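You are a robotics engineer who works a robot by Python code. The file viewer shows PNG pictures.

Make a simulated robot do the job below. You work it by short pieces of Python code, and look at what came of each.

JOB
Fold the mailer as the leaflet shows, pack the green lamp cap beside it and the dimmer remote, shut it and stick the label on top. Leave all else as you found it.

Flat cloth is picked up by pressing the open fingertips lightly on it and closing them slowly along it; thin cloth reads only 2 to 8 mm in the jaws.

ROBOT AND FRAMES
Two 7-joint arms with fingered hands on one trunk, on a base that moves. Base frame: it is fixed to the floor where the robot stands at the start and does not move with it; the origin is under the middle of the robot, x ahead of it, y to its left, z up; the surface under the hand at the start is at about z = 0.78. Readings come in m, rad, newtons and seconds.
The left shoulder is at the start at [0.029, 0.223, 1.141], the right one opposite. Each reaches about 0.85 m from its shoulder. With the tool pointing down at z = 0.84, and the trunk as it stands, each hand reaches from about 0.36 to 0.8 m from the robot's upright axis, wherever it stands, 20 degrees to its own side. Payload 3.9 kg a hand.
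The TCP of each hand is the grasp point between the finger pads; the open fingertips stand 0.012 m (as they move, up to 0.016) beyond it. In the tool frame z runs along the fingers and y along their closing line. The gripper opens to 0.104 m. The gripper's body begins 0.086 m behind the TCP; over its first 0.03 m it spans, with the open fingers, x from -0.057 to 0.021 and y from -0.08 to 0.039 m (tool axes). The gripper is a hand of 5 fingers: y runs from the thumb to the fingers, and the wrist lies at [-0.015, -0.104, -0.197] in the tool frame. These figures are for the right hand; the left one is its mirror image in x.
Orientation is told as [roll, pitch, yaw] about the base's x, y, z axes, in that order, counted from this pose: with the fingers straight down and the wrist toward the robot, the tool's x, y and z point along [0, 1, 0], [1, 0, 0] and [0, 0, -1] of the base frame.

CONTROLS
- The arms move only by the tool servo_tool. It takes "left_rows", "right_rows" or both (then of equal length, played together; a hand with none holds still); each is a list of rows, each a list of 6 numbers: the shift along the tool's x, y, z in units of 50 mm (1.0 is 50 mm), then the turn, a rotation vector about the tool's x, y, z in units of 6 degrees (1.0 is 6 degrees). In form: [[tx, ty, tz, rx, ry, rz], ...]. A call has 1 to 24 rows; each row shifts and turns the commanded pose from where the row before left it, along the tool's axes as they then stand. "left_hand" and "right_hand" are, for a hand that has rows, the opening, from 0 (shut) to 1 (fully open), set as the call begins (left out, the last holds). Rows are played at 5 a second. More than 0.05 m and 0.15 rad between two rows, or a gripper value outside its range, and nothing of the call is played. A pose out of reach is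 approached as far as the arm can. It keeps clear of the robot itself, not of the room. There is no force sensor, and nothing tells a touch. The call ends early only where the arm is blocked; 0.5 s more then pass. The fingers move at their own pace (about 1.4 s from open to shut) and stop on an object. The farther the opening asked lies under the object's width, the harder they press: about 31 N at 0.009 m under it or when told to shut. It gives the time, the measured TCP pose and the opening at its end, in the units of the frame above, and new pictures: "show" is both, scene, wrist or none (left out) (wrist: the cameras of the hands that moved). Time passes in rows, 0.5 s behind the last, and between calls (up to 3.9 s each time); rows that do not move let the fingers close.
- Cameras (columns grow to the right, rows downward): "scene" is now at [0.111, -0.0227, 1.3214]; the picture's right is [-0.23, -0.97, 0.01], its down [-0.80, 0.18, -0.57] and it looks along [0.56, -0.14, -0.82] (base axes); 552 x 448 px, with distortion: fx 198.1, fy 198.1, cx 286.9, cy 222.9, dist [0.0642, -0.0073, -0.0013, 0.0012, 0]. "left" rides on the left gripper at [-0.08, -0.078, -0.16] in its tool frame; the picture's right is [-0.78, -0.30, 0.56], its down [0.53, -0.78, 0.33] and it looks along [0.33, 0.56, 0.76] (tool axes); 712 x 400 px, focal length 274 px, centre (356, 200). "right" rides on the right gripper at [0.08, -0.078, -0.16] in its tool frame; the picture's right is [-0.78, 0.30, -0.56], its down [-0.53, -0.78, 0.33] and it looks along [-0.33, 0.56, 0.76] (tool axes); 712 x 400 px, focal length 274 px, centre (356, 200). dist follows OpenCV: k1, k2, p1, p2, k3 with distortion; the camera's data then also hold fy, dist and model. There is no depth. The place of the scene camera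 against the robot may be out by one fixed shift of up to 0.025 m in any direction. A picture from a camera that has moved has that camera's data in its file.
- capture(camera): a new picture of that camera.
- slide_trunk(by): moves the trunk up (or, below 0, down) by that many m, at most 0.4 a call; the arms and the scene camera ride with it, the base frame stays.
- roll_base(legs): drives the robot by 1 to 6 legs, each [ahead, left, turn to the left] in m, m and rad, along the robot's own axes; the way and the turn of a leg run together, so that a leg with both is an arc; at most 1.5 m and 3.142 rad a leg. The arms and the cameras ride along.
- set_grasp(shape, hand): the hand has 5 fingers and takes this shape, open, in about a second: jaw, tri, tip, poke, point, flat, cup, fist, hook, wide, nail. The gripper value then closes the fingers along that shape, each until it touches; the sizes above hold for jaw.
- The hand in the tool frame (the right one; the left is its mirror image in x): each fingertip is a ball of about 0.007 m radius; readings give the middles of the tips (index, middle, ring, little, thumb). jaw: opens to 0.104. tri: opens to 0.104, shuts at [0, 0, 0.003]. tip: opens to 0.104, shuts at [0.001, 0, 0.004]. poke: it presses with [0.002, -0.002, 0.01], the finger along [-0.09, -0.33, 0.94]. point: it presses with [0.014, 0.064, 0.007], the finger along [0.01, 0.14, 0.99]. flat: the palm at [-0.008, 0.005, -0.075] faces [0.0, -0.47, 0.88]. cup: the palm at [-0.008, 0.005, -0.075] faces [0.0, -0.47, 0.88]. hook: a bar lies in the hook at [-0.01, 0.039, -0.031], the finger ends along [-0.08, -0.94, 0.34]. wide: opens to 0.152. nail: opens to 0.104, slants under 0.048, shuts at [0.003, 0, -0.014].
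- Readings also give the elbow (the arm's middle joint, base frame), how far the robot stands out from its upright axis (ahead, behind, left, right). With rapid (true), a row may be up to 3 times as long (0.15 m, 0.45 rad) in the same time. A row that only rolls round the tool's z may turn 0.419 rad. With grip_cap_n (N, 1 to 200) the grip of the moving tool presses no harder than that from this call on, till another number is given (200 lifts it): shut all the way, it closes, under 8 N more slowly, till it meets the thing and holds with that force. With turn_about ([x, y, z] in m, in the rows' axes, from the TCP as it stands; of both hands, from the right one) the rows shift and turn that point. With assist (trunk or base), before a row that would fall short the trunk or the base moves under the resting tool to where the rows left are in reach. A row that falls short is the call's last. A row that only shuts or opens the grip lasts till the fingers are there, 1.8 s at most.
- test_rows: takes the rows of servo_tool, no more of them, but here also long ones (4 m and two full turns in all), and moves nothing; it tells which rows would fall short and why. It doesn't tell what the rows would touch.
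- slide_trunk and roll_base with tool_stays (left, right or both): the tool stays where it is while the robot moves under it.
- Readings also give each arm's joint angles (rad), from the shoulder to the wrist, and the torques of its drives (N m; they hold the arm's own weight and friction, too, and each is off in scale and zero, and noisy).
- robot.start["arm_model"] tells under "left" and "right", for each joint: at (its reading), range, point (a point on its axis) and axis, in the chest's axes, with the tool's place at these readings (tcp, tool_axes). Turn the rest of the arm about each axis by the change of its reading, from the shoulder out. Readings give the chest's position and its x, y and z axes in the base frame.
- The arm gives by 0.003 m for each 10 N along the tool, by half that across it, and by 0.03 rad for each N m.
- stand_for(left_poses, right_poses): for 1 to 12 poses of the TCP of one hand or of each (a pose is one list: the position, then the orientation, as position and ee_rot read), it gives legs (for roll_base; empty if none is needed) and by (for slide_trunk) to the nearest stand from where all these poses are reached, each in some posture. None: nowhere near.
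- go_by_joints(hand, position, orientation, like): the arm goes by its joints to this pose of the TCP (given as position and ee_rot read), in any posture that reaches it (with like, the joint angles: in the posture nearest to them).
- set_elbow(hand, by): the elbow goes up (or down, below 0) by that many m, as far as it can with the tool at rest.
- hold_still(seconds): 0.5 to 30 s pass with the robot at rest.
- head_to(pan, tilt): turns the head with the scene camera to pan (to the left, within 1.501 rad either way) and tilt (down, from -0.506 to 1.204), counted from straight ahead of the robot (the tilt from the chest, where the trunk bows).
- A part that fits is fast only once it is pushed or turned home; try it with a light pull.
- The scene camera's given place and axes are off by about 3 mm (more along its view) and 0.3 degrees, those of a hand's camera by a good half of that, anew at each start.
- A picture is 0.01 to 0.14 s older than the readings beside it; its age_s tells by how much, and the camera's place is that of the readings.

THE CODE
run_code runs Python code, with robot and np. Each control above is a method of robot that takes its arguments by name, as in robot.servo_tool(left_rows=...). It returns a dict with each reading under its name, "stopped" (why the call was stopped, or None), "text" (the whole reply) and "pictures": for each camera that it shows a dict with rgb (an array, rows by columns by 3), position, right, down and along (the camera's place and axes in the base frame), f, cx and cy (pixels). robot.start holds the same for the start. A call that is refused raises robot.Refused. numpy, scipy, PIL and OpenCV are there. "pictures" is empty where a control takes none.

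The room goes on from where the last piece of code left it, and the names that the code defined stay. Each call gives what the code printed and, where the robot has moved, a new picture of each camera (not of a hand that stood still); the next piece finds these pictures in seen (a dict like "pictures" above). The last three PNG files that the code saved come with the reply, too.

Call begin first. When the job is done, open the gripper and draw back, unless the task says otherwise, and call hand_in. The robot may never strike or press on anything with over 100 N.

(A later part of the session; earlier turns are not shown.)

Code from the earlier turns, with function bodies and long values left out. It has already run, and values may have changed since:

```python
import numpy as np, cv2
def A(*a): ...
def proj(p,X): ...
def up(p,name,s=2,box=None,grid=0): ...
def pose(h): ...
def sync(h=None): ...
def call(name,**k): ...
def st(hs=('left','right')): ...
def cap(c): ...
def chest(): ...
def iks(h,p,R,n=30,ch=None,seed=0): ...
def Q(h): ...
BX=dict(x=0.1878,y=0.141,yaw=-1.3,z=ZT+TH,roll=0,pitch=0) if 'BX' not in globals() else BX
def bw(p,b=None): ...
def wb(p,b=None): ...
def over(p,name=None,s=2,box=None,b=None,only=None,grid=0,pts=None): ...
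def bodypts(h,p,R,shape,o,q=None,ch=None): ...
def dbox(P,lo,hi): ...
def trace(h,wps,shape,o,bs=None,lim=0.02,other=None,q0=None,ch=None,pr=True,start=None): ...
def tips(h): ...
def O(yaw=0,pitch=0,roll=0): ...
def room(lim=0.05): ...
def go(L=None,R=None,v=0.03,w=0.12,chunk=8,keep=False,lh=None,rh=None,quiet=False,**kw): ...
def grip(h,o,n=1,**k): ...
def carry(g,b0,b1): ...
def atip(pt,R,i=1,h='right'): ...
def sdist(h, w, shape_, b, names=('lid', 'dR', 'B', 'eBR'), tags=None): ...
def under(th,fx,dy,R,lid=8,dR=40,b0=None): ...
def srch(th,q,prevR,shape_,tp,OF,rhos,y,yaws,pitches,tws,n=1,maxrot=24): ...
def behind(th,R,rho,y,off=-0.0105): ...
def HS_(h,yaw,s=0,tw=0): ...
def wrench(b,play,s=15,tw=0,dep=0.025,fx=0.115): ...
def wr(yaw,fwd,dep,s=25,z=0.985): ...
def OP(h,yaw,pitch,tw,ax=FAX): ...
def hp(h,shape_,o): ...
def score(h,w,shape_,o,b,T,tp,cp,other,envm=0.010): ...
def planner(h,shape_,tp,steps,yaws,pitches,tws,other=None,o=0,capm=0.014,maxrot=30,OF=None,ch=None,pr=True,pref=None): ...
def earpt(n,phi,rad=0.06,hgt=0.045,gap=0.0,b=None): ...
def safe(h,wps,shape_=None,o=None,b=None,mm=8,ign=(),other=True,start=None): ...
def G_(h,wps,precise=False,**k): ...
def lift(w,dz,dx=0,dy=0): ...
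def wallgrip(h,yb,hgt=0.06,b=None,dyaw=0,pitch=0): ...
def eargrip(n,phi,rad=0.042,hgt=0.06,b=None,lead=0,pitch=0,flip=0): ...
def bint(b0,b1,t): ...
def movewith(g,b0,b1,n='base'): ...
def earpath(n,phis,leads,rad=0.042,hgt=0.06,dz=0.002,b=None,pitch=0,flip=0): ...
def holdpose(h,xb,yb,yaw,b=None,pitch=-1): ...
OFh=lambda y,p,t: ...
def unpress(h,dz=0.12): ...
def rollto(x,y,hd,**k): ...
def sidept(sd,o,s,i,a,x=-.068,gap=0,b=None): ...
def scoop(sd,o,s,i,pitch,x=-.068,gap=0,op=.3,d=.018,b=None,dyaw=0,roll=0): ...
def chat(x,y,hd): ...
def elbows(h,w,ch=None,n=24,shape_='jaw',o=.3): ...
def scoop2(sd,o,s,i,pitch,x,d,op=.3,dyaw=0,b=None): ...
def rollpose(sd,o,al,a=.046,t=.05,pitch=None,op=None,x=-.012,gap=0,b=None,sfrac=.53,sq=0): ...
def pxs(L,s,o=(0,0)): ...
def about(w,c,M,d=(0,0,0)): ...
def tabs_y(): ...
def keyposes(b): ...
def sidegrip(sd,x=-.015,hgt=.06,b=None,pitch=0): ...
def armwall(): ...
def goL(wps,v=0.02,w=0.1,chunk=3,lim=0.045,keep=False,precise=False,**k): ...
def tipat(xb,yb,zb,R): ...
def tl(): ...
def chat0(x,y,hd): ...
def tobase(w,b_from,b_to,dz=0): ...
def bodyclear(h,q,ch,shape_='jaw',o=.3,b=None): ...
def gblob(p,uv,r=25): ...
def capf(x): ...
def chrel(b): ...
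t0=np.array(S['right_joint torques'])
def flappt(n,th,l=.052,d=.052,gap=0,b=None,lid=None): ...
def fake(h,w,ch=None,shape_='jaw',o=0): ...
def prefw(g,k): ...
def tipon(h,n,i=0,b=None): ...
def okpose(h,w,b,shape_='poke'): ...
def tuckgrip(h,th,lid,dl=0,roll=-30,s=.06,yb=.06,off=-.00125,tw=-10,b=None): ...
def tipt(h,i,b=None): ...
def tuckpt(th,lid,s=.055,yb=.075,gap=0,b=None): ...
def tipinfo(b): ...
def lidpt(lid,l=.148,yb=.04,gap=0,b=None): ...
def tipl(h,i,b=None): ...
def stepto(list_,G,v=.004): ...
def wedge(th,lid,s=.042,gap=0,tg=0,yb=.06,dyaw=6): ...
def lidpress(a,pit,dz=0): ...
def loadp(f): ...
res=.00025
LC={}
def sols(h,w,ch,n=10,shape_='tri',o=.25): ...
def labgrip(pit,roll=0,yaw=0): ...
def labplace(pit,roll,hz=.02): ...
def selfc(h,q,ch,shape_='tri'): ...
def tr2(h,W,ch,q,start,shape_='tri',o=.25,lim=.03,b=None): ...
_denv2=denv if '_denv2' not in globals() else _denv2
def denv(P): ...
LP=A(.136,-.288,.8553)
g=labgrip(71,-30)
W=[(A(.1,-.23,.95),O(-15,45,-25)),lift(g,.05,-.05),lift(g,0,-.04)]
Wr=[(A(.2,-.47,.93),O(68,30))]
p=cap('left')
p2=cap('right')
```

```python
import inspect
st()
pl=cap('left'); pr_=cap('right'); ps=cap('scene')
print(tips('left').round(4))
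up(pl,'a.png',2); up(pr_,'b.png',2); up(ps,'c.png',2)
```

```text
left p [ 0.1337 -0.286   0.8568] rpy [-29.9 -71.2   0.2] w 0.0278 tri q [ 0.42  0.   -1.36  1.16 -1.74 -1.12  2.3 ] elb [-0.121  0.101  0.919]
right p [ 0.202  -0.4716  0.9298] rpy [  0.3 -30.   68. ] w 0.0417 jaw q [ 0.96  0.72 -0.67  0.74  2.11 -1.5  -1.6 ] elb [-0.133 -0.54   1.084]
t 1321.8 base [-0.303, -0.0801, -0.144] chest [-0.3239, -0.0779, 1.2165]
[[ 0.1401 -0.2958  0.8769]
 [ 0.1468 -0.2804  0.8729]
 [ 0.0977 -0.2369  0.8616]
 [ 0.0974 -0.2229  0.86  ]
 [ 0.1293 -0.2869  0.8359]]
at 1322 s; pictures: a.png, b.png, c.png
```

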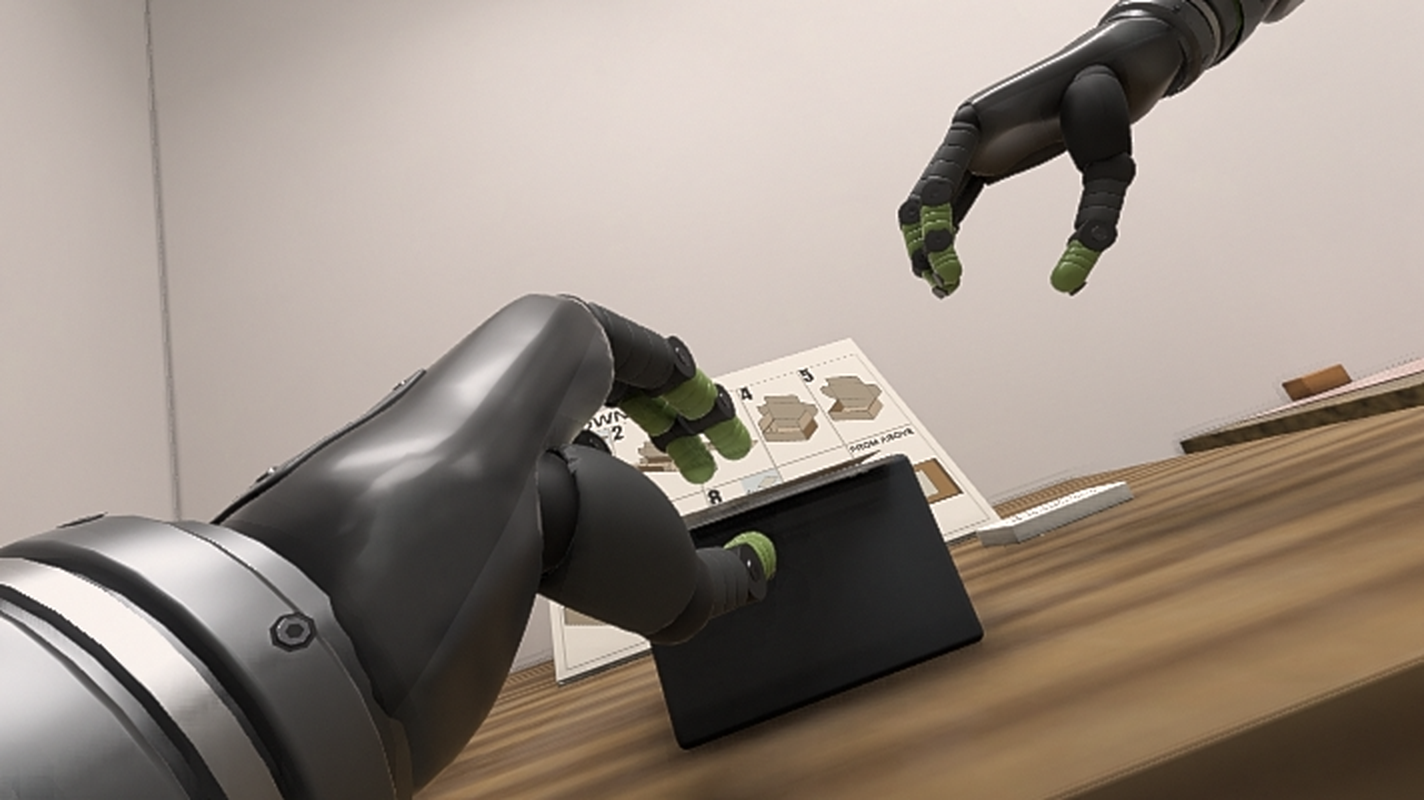

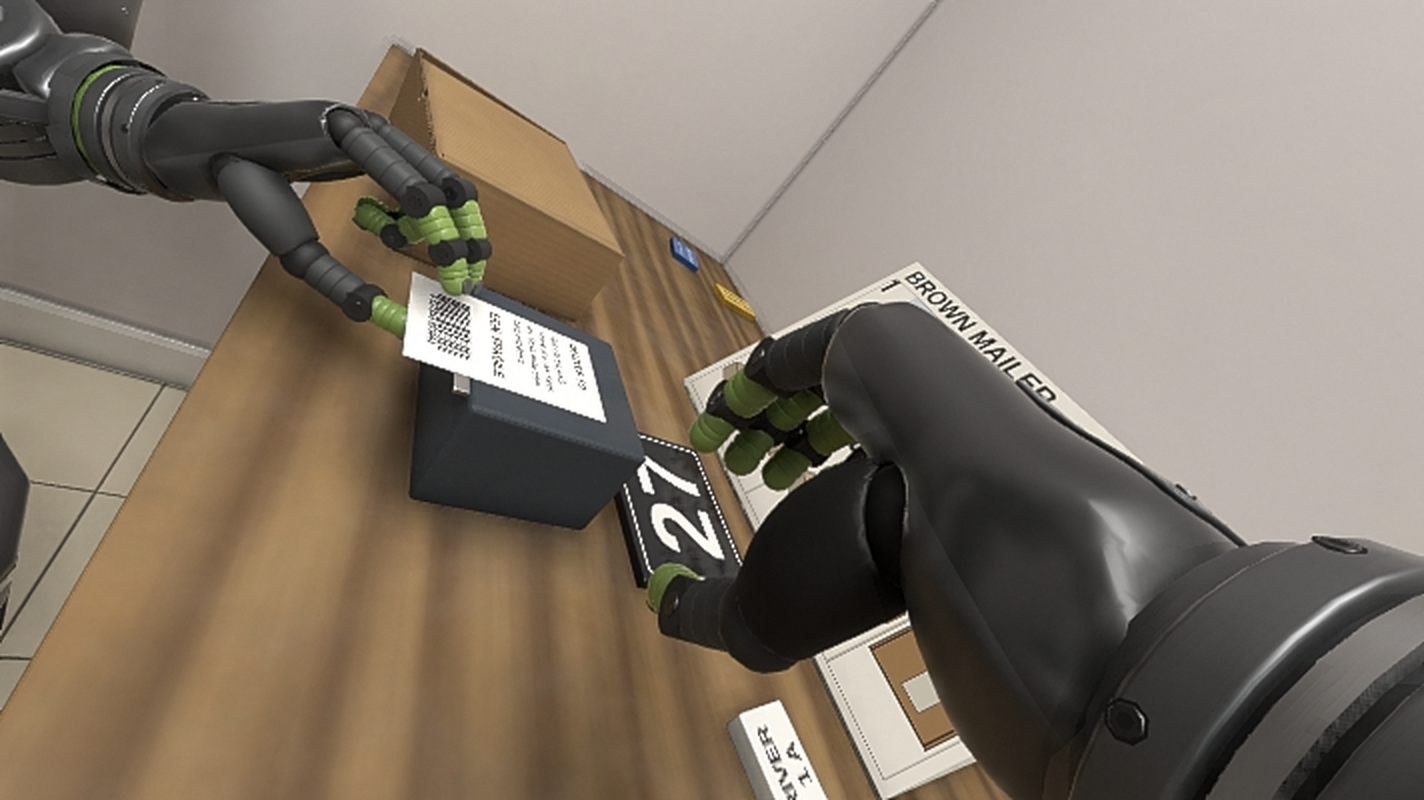

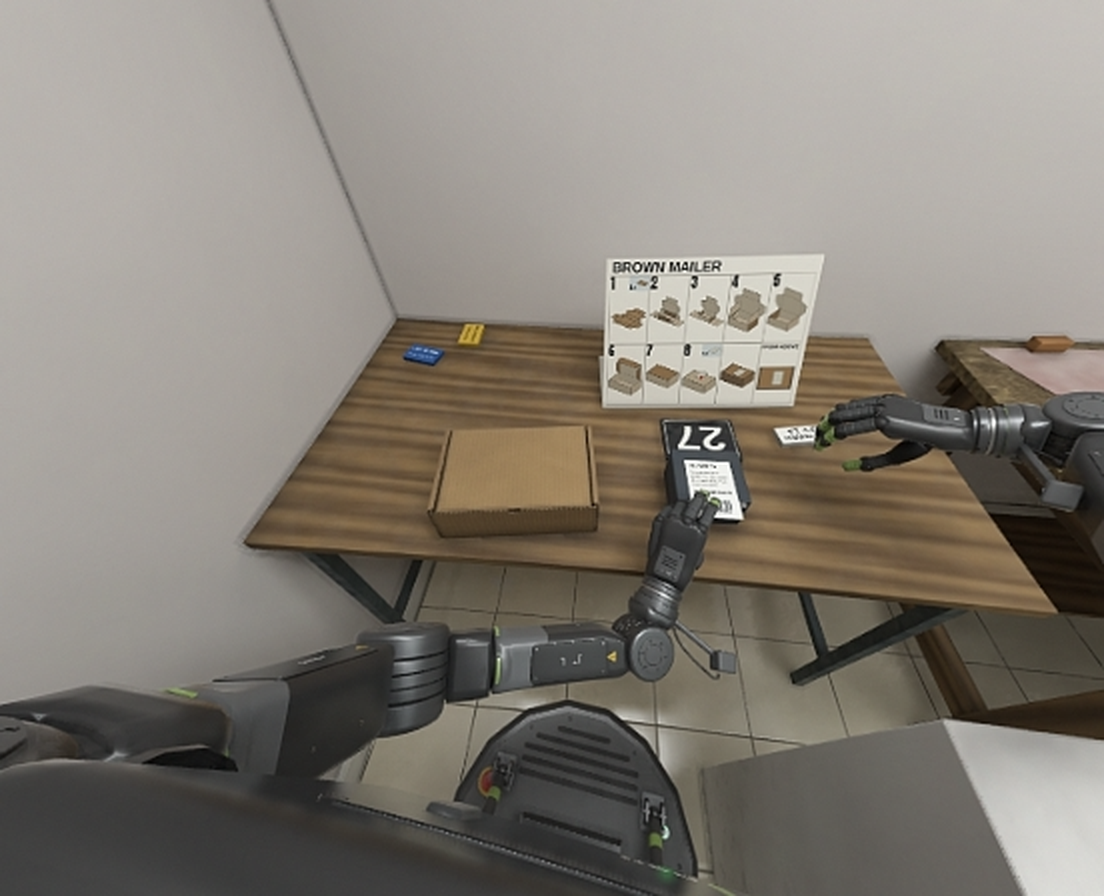

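```python
print(pose('left')[1].round(3))
r=grip('left',0.1,2,grip_cap_n=12)
print(tips('left').round(4))
pr_=cap('right'); up(pr_,'a.png',4,box=(150,90,350,270))
pl=cap('left'); up(pl,'b.png',4,box=(280,160,500,330))
```

```text
[[ 0.469  0.322  0.823]
 [ 0.869  0.001 -0.495]
 [-0.161  0.947 -0.279]]
[[ 0.1357 -0.296   0.8683]
 [ 0.1441 -0.2809  0.865 ]
 [ 0.0976 -0.237   0.8616]
 [ 0.0972 -0.2238  0.8609]
 [ 0.1319 -0.2875  0.8446]]
at 1324 s; pictures: scene, left, a.png, b.png
```

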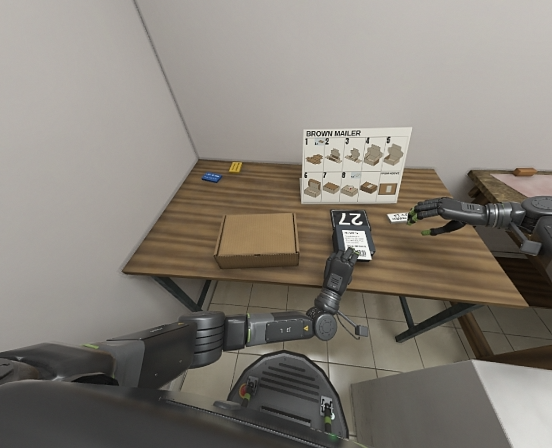

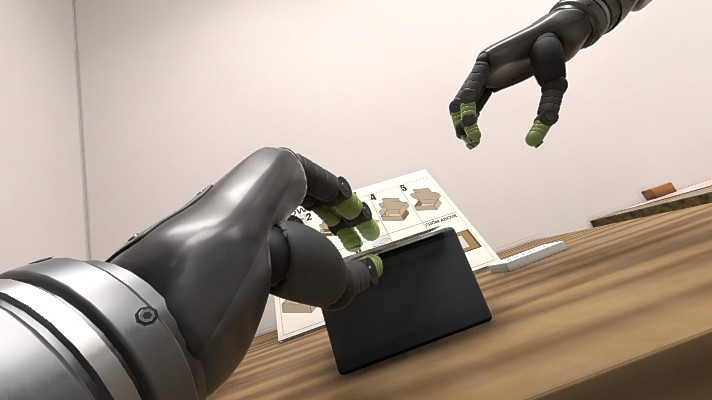

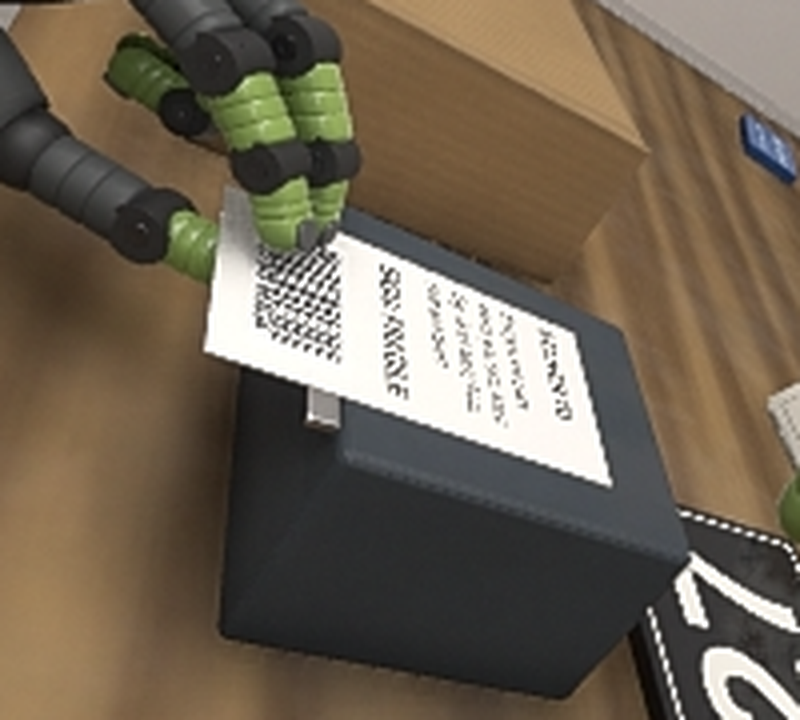

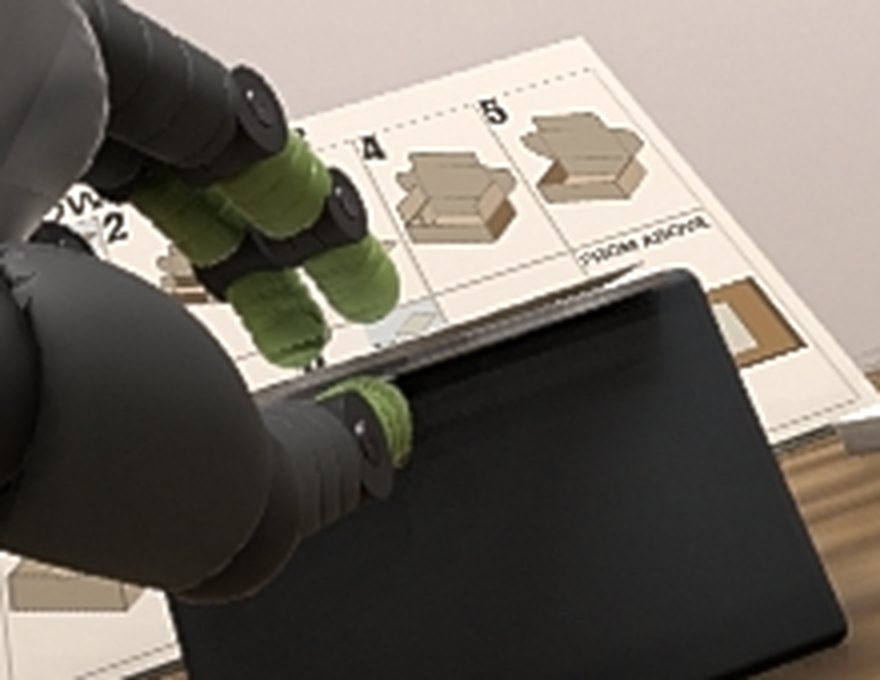

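```python
r=grip('left',0.0,3,grip_cap_n=12)
print(tips('left').round(4)); st(('left',))
pr_=cap('right'); up(pr_,'a.png',4,box=(150,90,350,270))
pl=cap('left'); up(pl,'b.png',4,box=(280,160,500,330))
```

```text
[[ 0.134  -0.2947  0.8611]
 [ 0.1437 -0.2807  0.8618]
 [ 0.093  -0.2345  0.8639]
 [ 0.0927 -0.2211  0.8633]
 [ 0.1339 -0.287   0.8512]]
left p [ 0.1338 -0.286   0.8571] rpy [-29.8 -71.4   0.3] w 0.0 tri q [ 0.43  0.   -1.36  1.16 -1.74 -1.13  2.3 ] elb [-0.12   0.103  0.919]
t 1324.9 base [-0.303, -0.0801, -0.144] chest [-0.3239, -0.0779, 1.2165]
at 1325 s; pictures: scene, left, a.png, b.png
```

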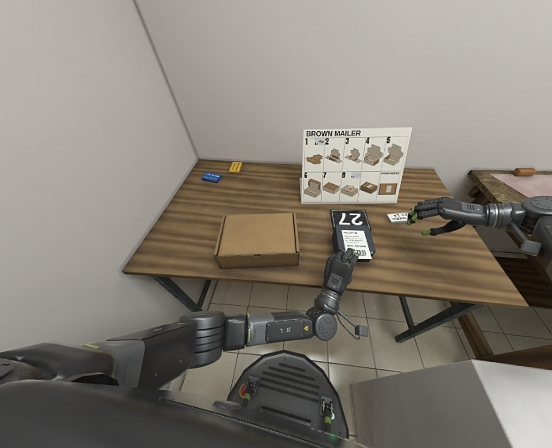

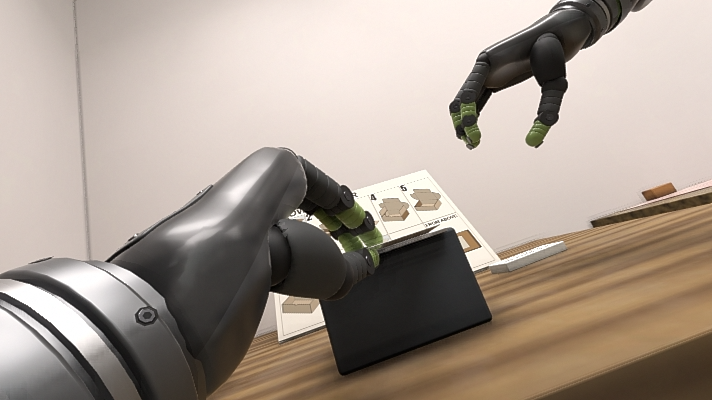

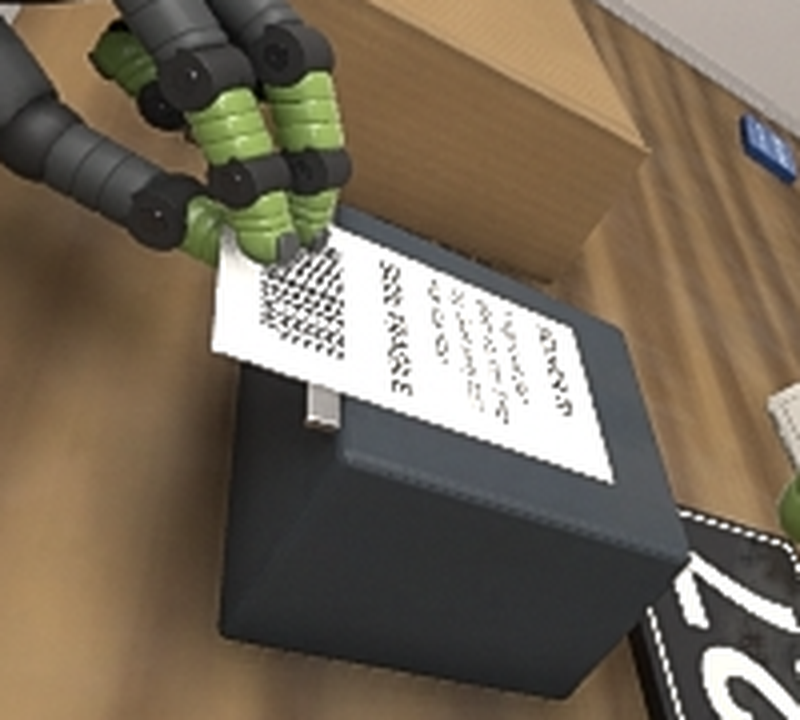

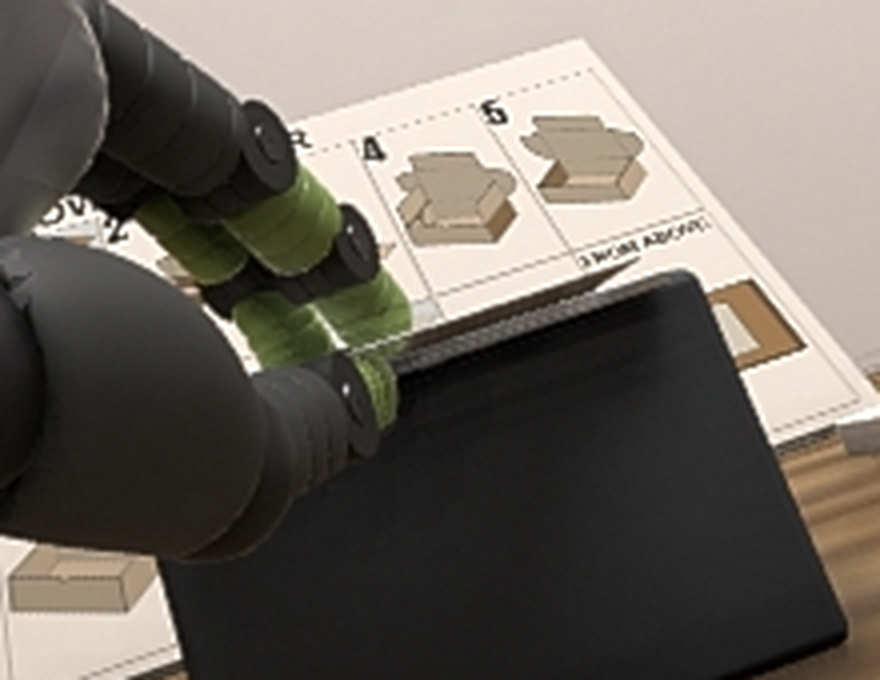

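```python
G0=pose('left')
goL([(G0[0]+A(-.006,0,.008),G0[1])],v=0.004)
print(tips('left').round(4)); st(('left',))
pr_=cap('right'); up(pr_,'a.png',4,box=(150,90,350,270))
pl=cap('left'); up(pl,'b.png',4,box=(280,160,500,330))
```

```text
left at [ 0.1273 -0.2865  0.8655] err [-0.5 -0.5  0.4] elb [-0.13  0.11  0.92] wall 286 {}
[[ 0.1274 -0.2952  0.8695]
 [ 0.1364 -0.2796  0.869 ]
 [ 0.0837 -0.2322  0.8748]
 [ 0.0853 -0.2199  0.8732]
 [ 0.1274 -0.2875  0.8596]]
left p [ 0.1273 -0.2865  0.8655] rpy [-29.8 -71.4   0.2] w 0.0 tri q [ 0.41  0.02 -1.36  1.22 -1.73 -1.12  2.26] elb [-0.125  0.107  0.919]
t 1325.8 base [-0.303, -0.0801, -0.144] chest [-0.3239, -0.0779, 1.2165]
at 1326 s; pictures: scene, left, a.png, b.png
```

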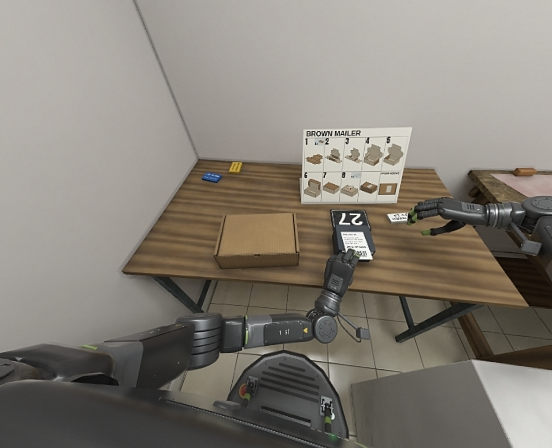

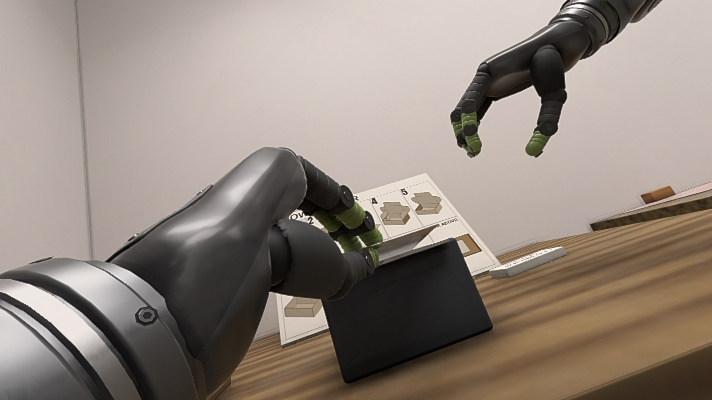

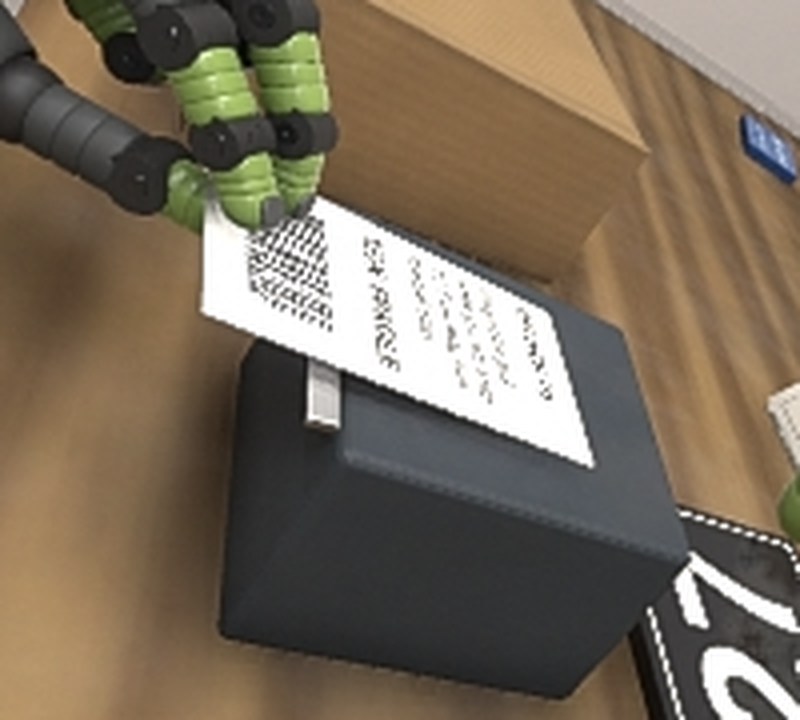

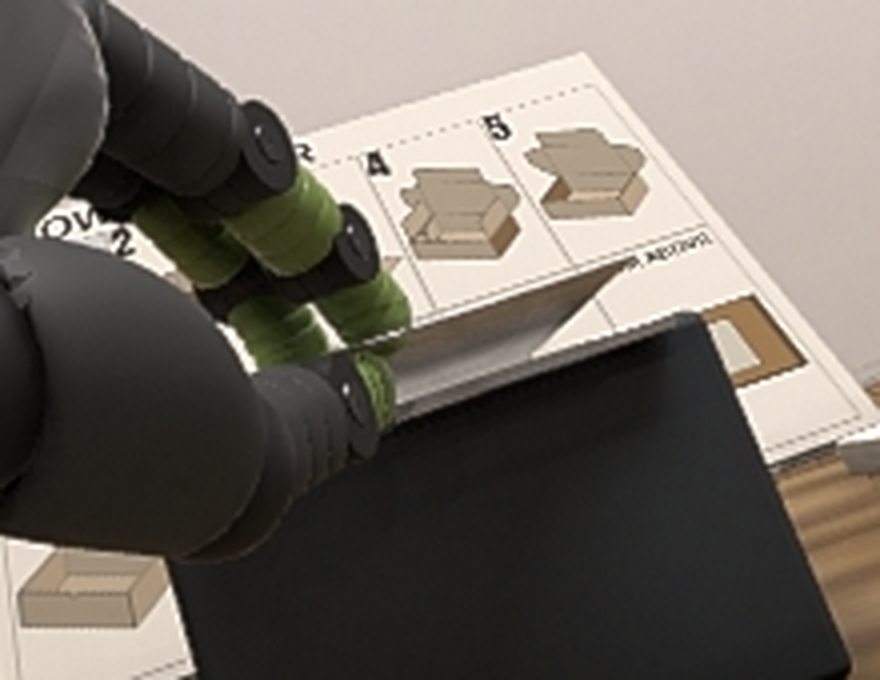

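```python
G1=pose('left')
goL([(G1[0]+A(-.004,0,.025),G0[1])],v=0.006)
print(tips('left').round(4)); st(('left',))
pr_=cap('right'); up(pr_,'a.png',4,box=(130,50,350,270))
pl=cap('left'); up(pl,'b.png',4,box=(280,160,500,330))
```

```text
left at [ 0.122  -0.2868  0.8914] err [-1.3 -0.3  0.9] elb [-0.12  0.12  0.91] wall 286 {}
[[ 0.1229 -0.2958  0.8968]
 [ 0.1311 -0.2799  0.8949]
 [ 0.0777 -0.2328  0.9023]
 [ 0.08   -0.2201  0.8991]
 [ 0.1215 -0.2875  0.886 ]]
left p [ 0.122  -0.2868  0.8914] rpy [-29.8 -71.4   0.1] w 0.0 tri q [ 0.4   0.04 -1.34  1.34 -1.69 -1.08  2.15] elb [-0.122  0.115  0.912]
t 1327.5 base [-0.303, -0.0801, -0.144] chest [-0.3239, -0.0779, 1.2165]
at 1328 s; pictures: scene, left, a.png, b.png
```

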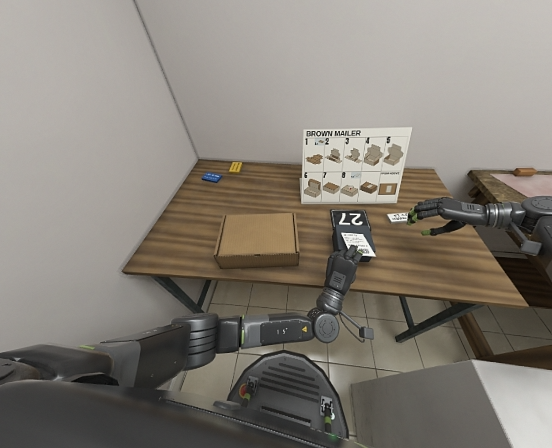

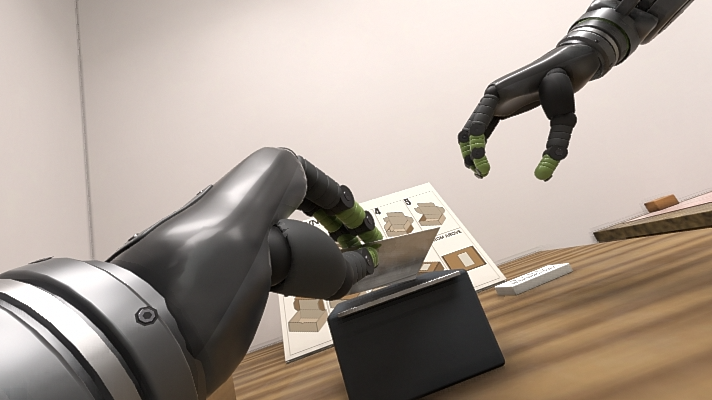

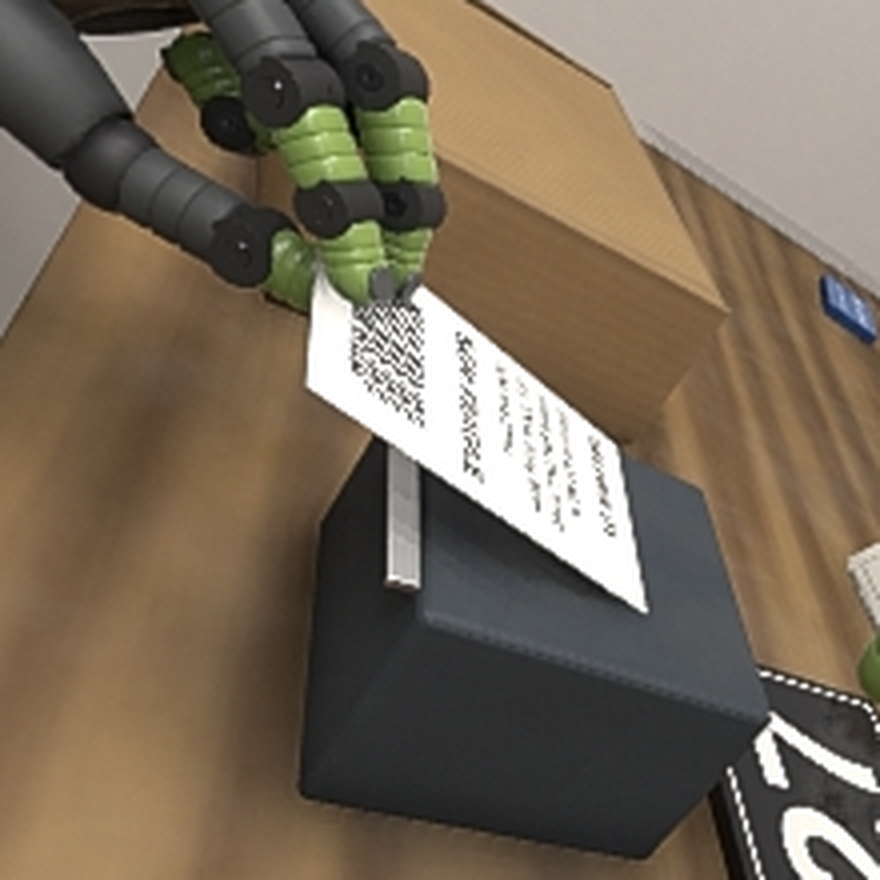

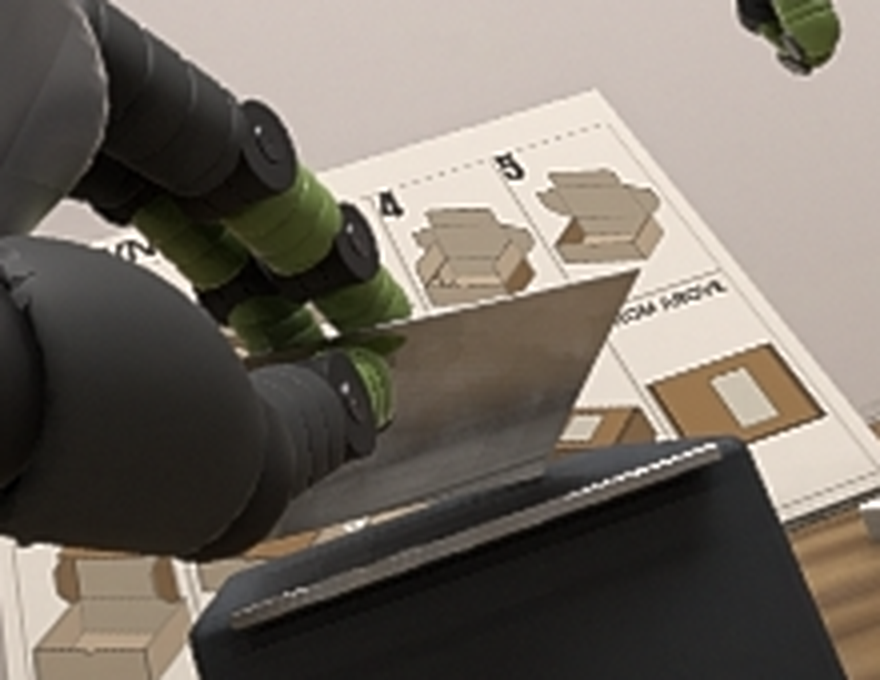

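```python
G1=pose('left')
goL([(G1[0]+A(0,0,.015),G0[1])],v=0.005)
print(tips('left').round(4)); st(('left',))
pr_=cap('right'); up(pr_,'a.png',4,box=(130,50,350,270))
pl=cap('left'); up(pl,'b.png',4,box=(280,160,500,330))
```

```text
left at [ 0.1226 -0.2841  0.9061] err [ 0.6  2.7 -0.3] elb [-0.12  0.12  0.91] wall 286 {}
[[ 0.1235 -0.2931  0.9115]
 [ 0.1317 -0.2772  0.9096]
 [ 0.0783 -0.2301  0.917 ]
 [ 0.0806 -0.2174  0.9138]
 [ 0.1222 -0.2848  0.9007]]
left p [ 0.1226 -0.2841  0.9061] rpy [-29.7 -71.5   0.1] w 0.0 tri q [ 0.4   0.06 -1.32  1.39 -1.67 -1.06  2.11] elb [-0.124  0.118  0.915]
t 1328.4 base [-0.303, -0.0801, -0.144] chest [-0.324, -0.0778, 1.2165]
at 1328 s; pictures: scene, left, a.png, b.png
```

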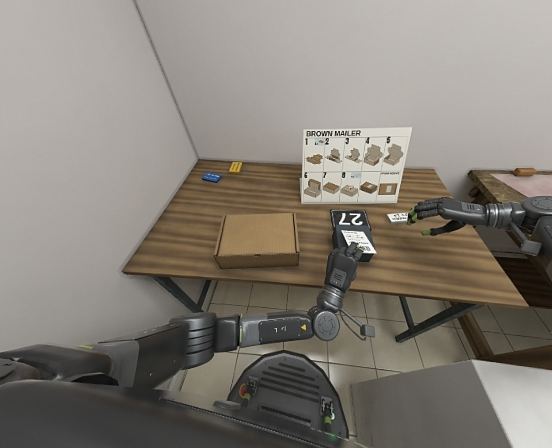

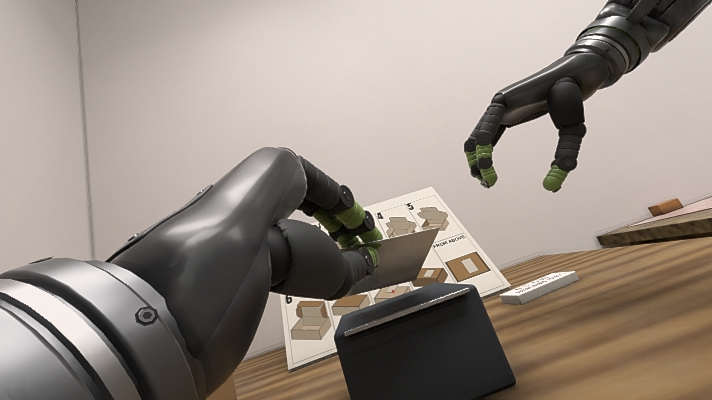

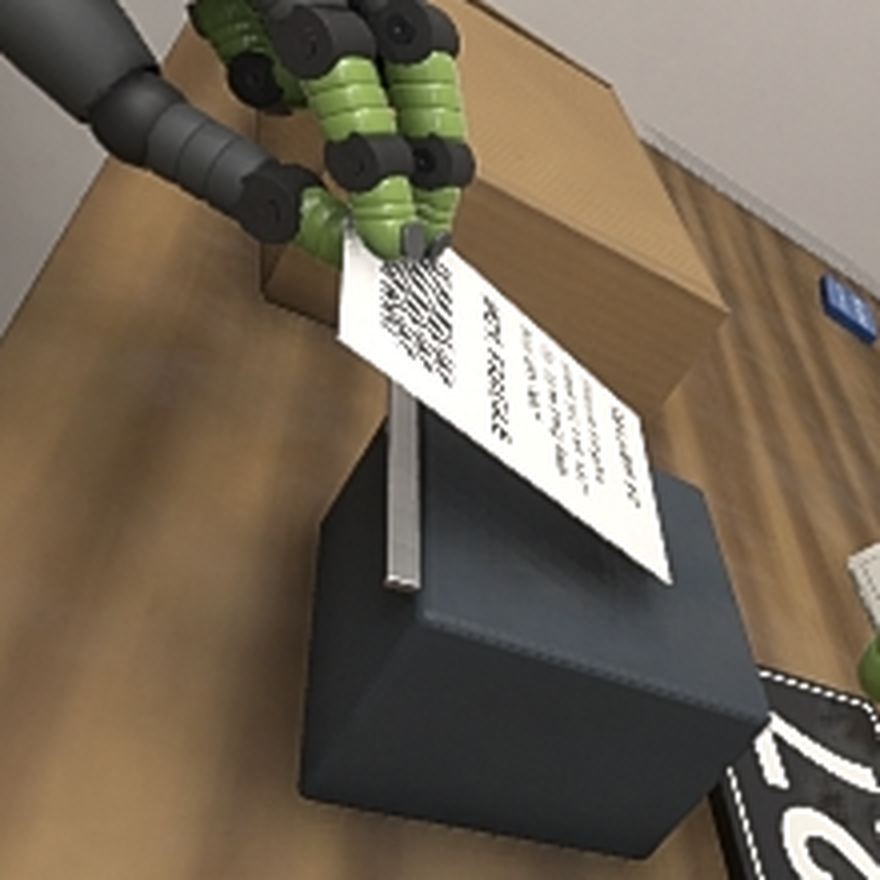

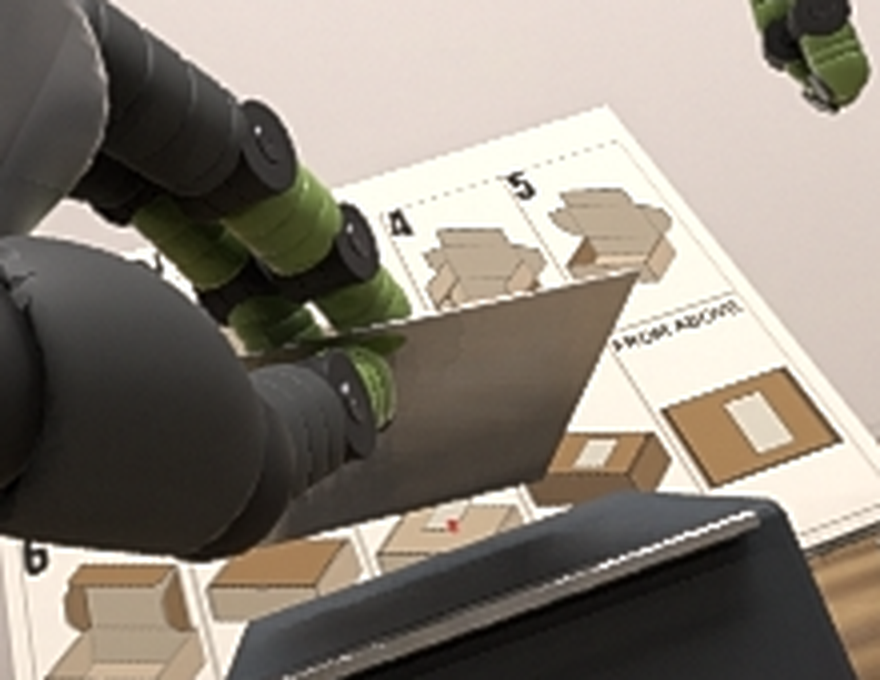

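```python
from scipy.optimize import least_squares
from scipy.spatial.transform import Rotation as Rot
ps=cap('scene')
LW,LH=0.1152,0.0766
LCN={'NL':A(-LW/2,LH/2,0),'NR':A(-LW/2,-LH/2,0),'FL':A(LW/2,LH/2,0),'FR':A(LW/2,-LH/2,0)}
def labfit(obs,x0):
    def f(x):
        R=Rot.from_euler('ZYX',x[3:],degrees=True).as_matrix()
        return np.concatenate([np.ravel(proj(p,x[:3]+R@LCN[k]))-np.array(uv) for p,k,uv in obs])
    s=least_squares(f,x0,x_scale=[.001]*3+[1]*3)
    print('fit',s.x[:3].round(4),s.x[3:].round(1),'res',s.fun.round(1))
    return s.x[:3],Rot.from_euler('ZYX',s.x[3:],degrees=True).as_matrix()
def cr(box,s,u,v): return (box[0]+u/s-.5+.5/s,box[1]+v/s-.5+.5/s)
b1=(130,50);b2=(280,160)
obs=[(pr_,'NR',cr(b1,4,338,339)),(pr_,'FR',cr(b1,4,672,584)),(pr_,'FL',cr(b1,4,637,415)),(pl,'NR',cr(b2,4,639,271)),(pl,'FR',cr(b2,4,543,478))]
Lc,LR=labfit(obs,[.17,-.29,.89,10,17,0])
print({k:(Lc+LR@v).round(4) for k,v in LCN.items()})
def labdraw(p,c,R,name,s,box):
    from PIL import Image,ImageDraw
    im=Image.fromarray(p['rgb']).crop(box); im=im.resize((im.width*s,im.height*s),Image.LANCZOS); d=ImageDraw.Draw(im)
    ks=['NL','NR','FR','FL','NL']
    for a,b in zip(ks[:-1],ks[1:]):
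        P=[np.ravel(proj(p,c+R@(LCN[a]+(LCN[b]-LCN[a])*t))) for t in np.linspace(0,1,9)]
        d.line([((u+.5-box[0])*s,(v+.5-box[1])*s) for u,v in P],fill=(255,0,0),width=1)
    im.save(name)
labdraw(pr_,Lc,LR,'a.png',6,(180,80,330,220)); labdraw(pl,Lc,LR,'b.png',6,(310,200,470,320)); labdraw(ps,Lc,LR,'c.png',10,(320,205,400,285))
```

```text
fit [ 0.1705 -0.2982  0.8886] [ 4.  17.3  5.3] res [ 0.1 -0.9  0.5 -0.7  0.5  0.6  0.7  0.2 -0.1  0.7]
{'NL': array([ 0.114 , -0.2639,  0.9091]), 'NR': array([ 0.1173, -0.3402,  0.9024]), 'FL': array([ 0.2237, -0.2562,  0.8748]), 'FR': array([ 0.2269, -0.3325,  0.8681])}
at 1328 s; pictures: a.png, b.png, c.png
```

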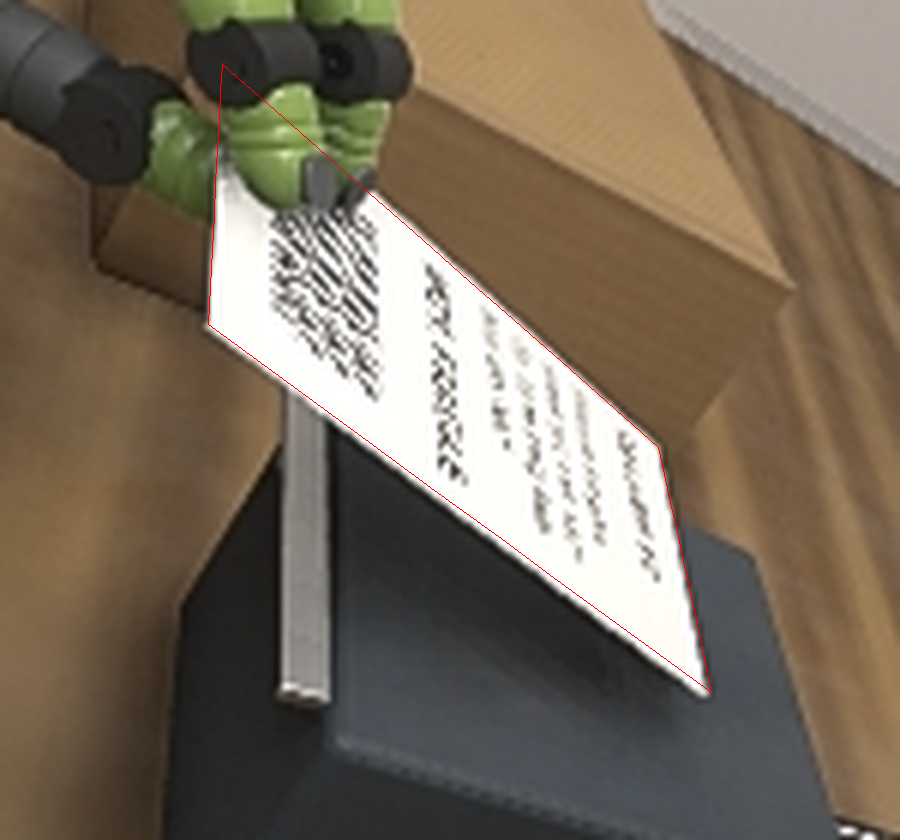

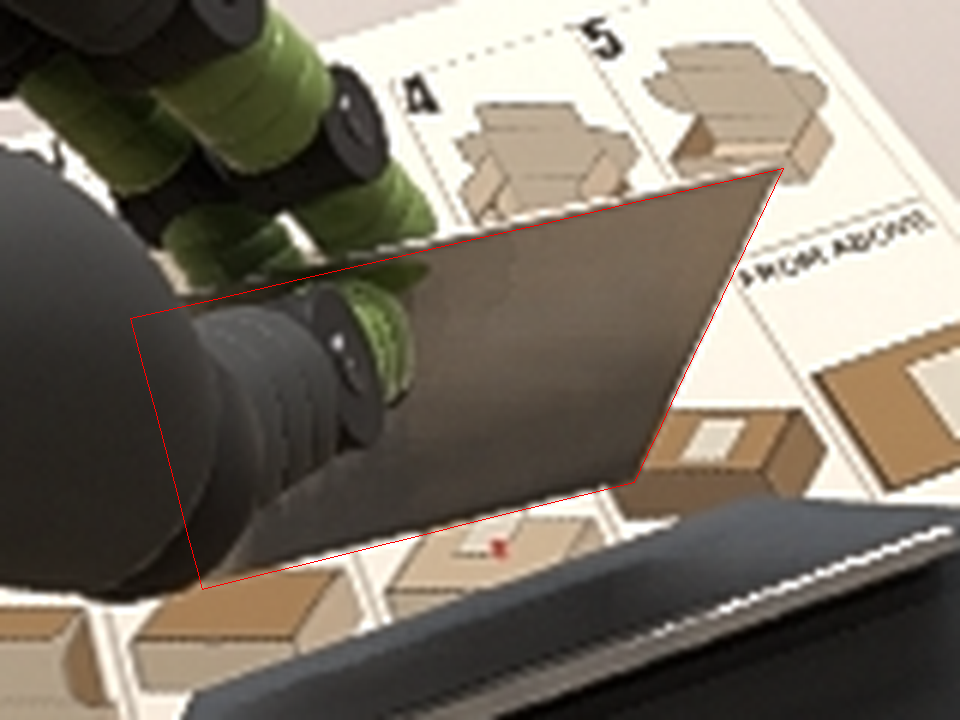

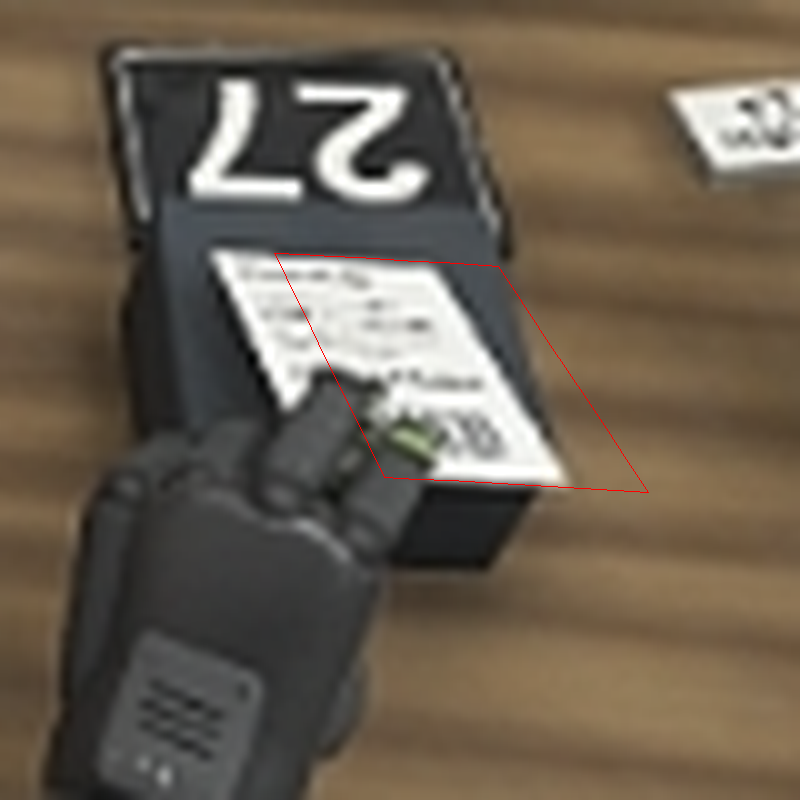

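```python
gp,gR=pose('left')
Lh=(gR.T@(Lc-gp), gR.T@LR)
print('label in hand',Lh[0].round(4),Lh[1].round(2))
print('tips in label',((tips('left')-Lc)@LR).round(4))
ZL=0.872
def handfor(tilt,dz=0,dx=0,dy=0,roll=0,Lh=None):
    Lh=Lh or globals()['Lh']
    R=Rot.from_euler('ZYX',[BX['yaw'],tilt,roll],degrees=True).as_matrix()
    far=bw((LW/2+dx,-.0196+dy,0)).copy(); far[2]=ZL+dz
    c=far-R@A(LW/2,0,0)
    hR=R@Lh[1].T
    return (c-hR@Lh[0],hR)
ch=chest()
for tilt in (10,14,17,20,25,30):
    w=handfor(tilt)
    s=sols('left',w,ch,n=8,shape_='tri',o=0)
    print(tilt,w[0].round(4),w[1][:,2].round(2),[ (x[0],x[1],x[2],x[3],x[4]) for x in s[:2]])
    if s:
        P,r,t=bodypts('left',*w,'tri',0.0,s[0][3],ch)
        l=np.array([wb(p) for p in P]); 
        d=dbox(l,(-.088,-.1345,0),(.091,.1345,.094))-r
        for n_ in np.unique(t): print('    ',n_,round(d[t==n_].min()*1000),end='')
        print()
```

```text
label in hand [ 0.013  -0.0014  0.0513] [[ 0.55  0.83 -0.07]
 [ 0.02  0.07  1.  ]
 [ 0.83 -0.55  0.02]]
tips in label [[-0.0512  0.0091  0.0072]
 [-0.0418  0.0244  0.0068]
 [-0.0916  0.0742 -0.0057]
 [-0.0876  0.0864 -0.0089]
 [-0.0487  0.0164 -0.0041]]
10 [0.1524 0.0209 0.8918] [ 0.87 -0.48 -0.12] []
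14 [0.154  0.021  0.8991] [ 0.86 -0.48 -0.18] []
17 [0.1556 0.0211 0.9045] [ 0.85 -0.48 -0.22] []
20 [0.1574 0.0213 0.9099] [ 0.83 -0.49 -0.26] []
25 [0.1611 0.0216 0.9185] [ 0.81 -0.49 -0.33] [(np.float64(-0.071), 'self', 0.21, array([-0.3, -0.2,  0.2,  1.9, -1.1,  0.5,  1.4]), array([-0.34,  0.09,  0.9 ]))]
     cam 110     curl 31     fing 36     fore 104     palm 36     thumb 20     upper 376     wrist 40
30 [0.1655 0.022  0.9267] [ 0.78 -0.49 -0.4 ] [(np.float64(-0.032), 'self', 0.33, array([-0.3, -0.1,  0.1,  2. , -1.3,  0.3,  1.6]), array([-0.34,  0.13,  0.9 ]))]
     cam 113     curl 40     fing 43     fore 104     palm 47     thumb 33     upper 371     wrist 46
at 1328 s; pictures: none, as the robot has not moved
```

```python
import time
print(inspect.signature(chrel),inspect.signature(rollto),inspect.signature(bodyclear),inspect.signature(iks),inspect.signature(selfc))
print(chrel((-0.303,-0.080,-0.144)))
print(room(), bodyclear((-0.303,-0.080,-0.144)) if True else '')
t0=time.time(); res=[]
w=handfor(20)
for bx in (-.30,-.38,-.46):
  for by in (-.08,0.0,0.08):
    for hd in (-.5,-.25,0.,.2):
        if time.time()-t0>100: break
        c=chrel((bx,by,hd))
        s=sols('left',w,c,n=4,shape_='tri',o=0)
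        if s: res.append((s[0][0],bx,by,hd,s[0][1:]))
res.sort(key=lambda x:-x[0])
for x in res[:16]: print(x, bodyclear(x[1:4]))
print(time.time()-t0)
```

```text
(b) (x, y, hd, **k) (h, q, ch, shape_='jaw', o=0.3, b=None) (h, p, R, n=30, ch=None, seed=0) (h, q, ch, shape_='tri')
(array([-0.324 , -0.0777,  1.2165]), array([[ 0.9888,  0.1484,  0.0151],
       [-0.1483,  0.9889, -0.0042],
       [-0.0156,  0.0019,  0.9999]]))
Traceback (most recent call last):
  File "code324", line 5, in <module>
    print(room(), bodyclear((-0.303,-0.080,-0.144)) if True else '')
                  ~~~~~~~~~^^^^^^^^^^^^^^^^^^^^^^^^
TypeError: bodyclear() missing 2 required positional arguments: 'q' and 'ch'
at 1328 s; pictures: none, as the robot has not moved
```

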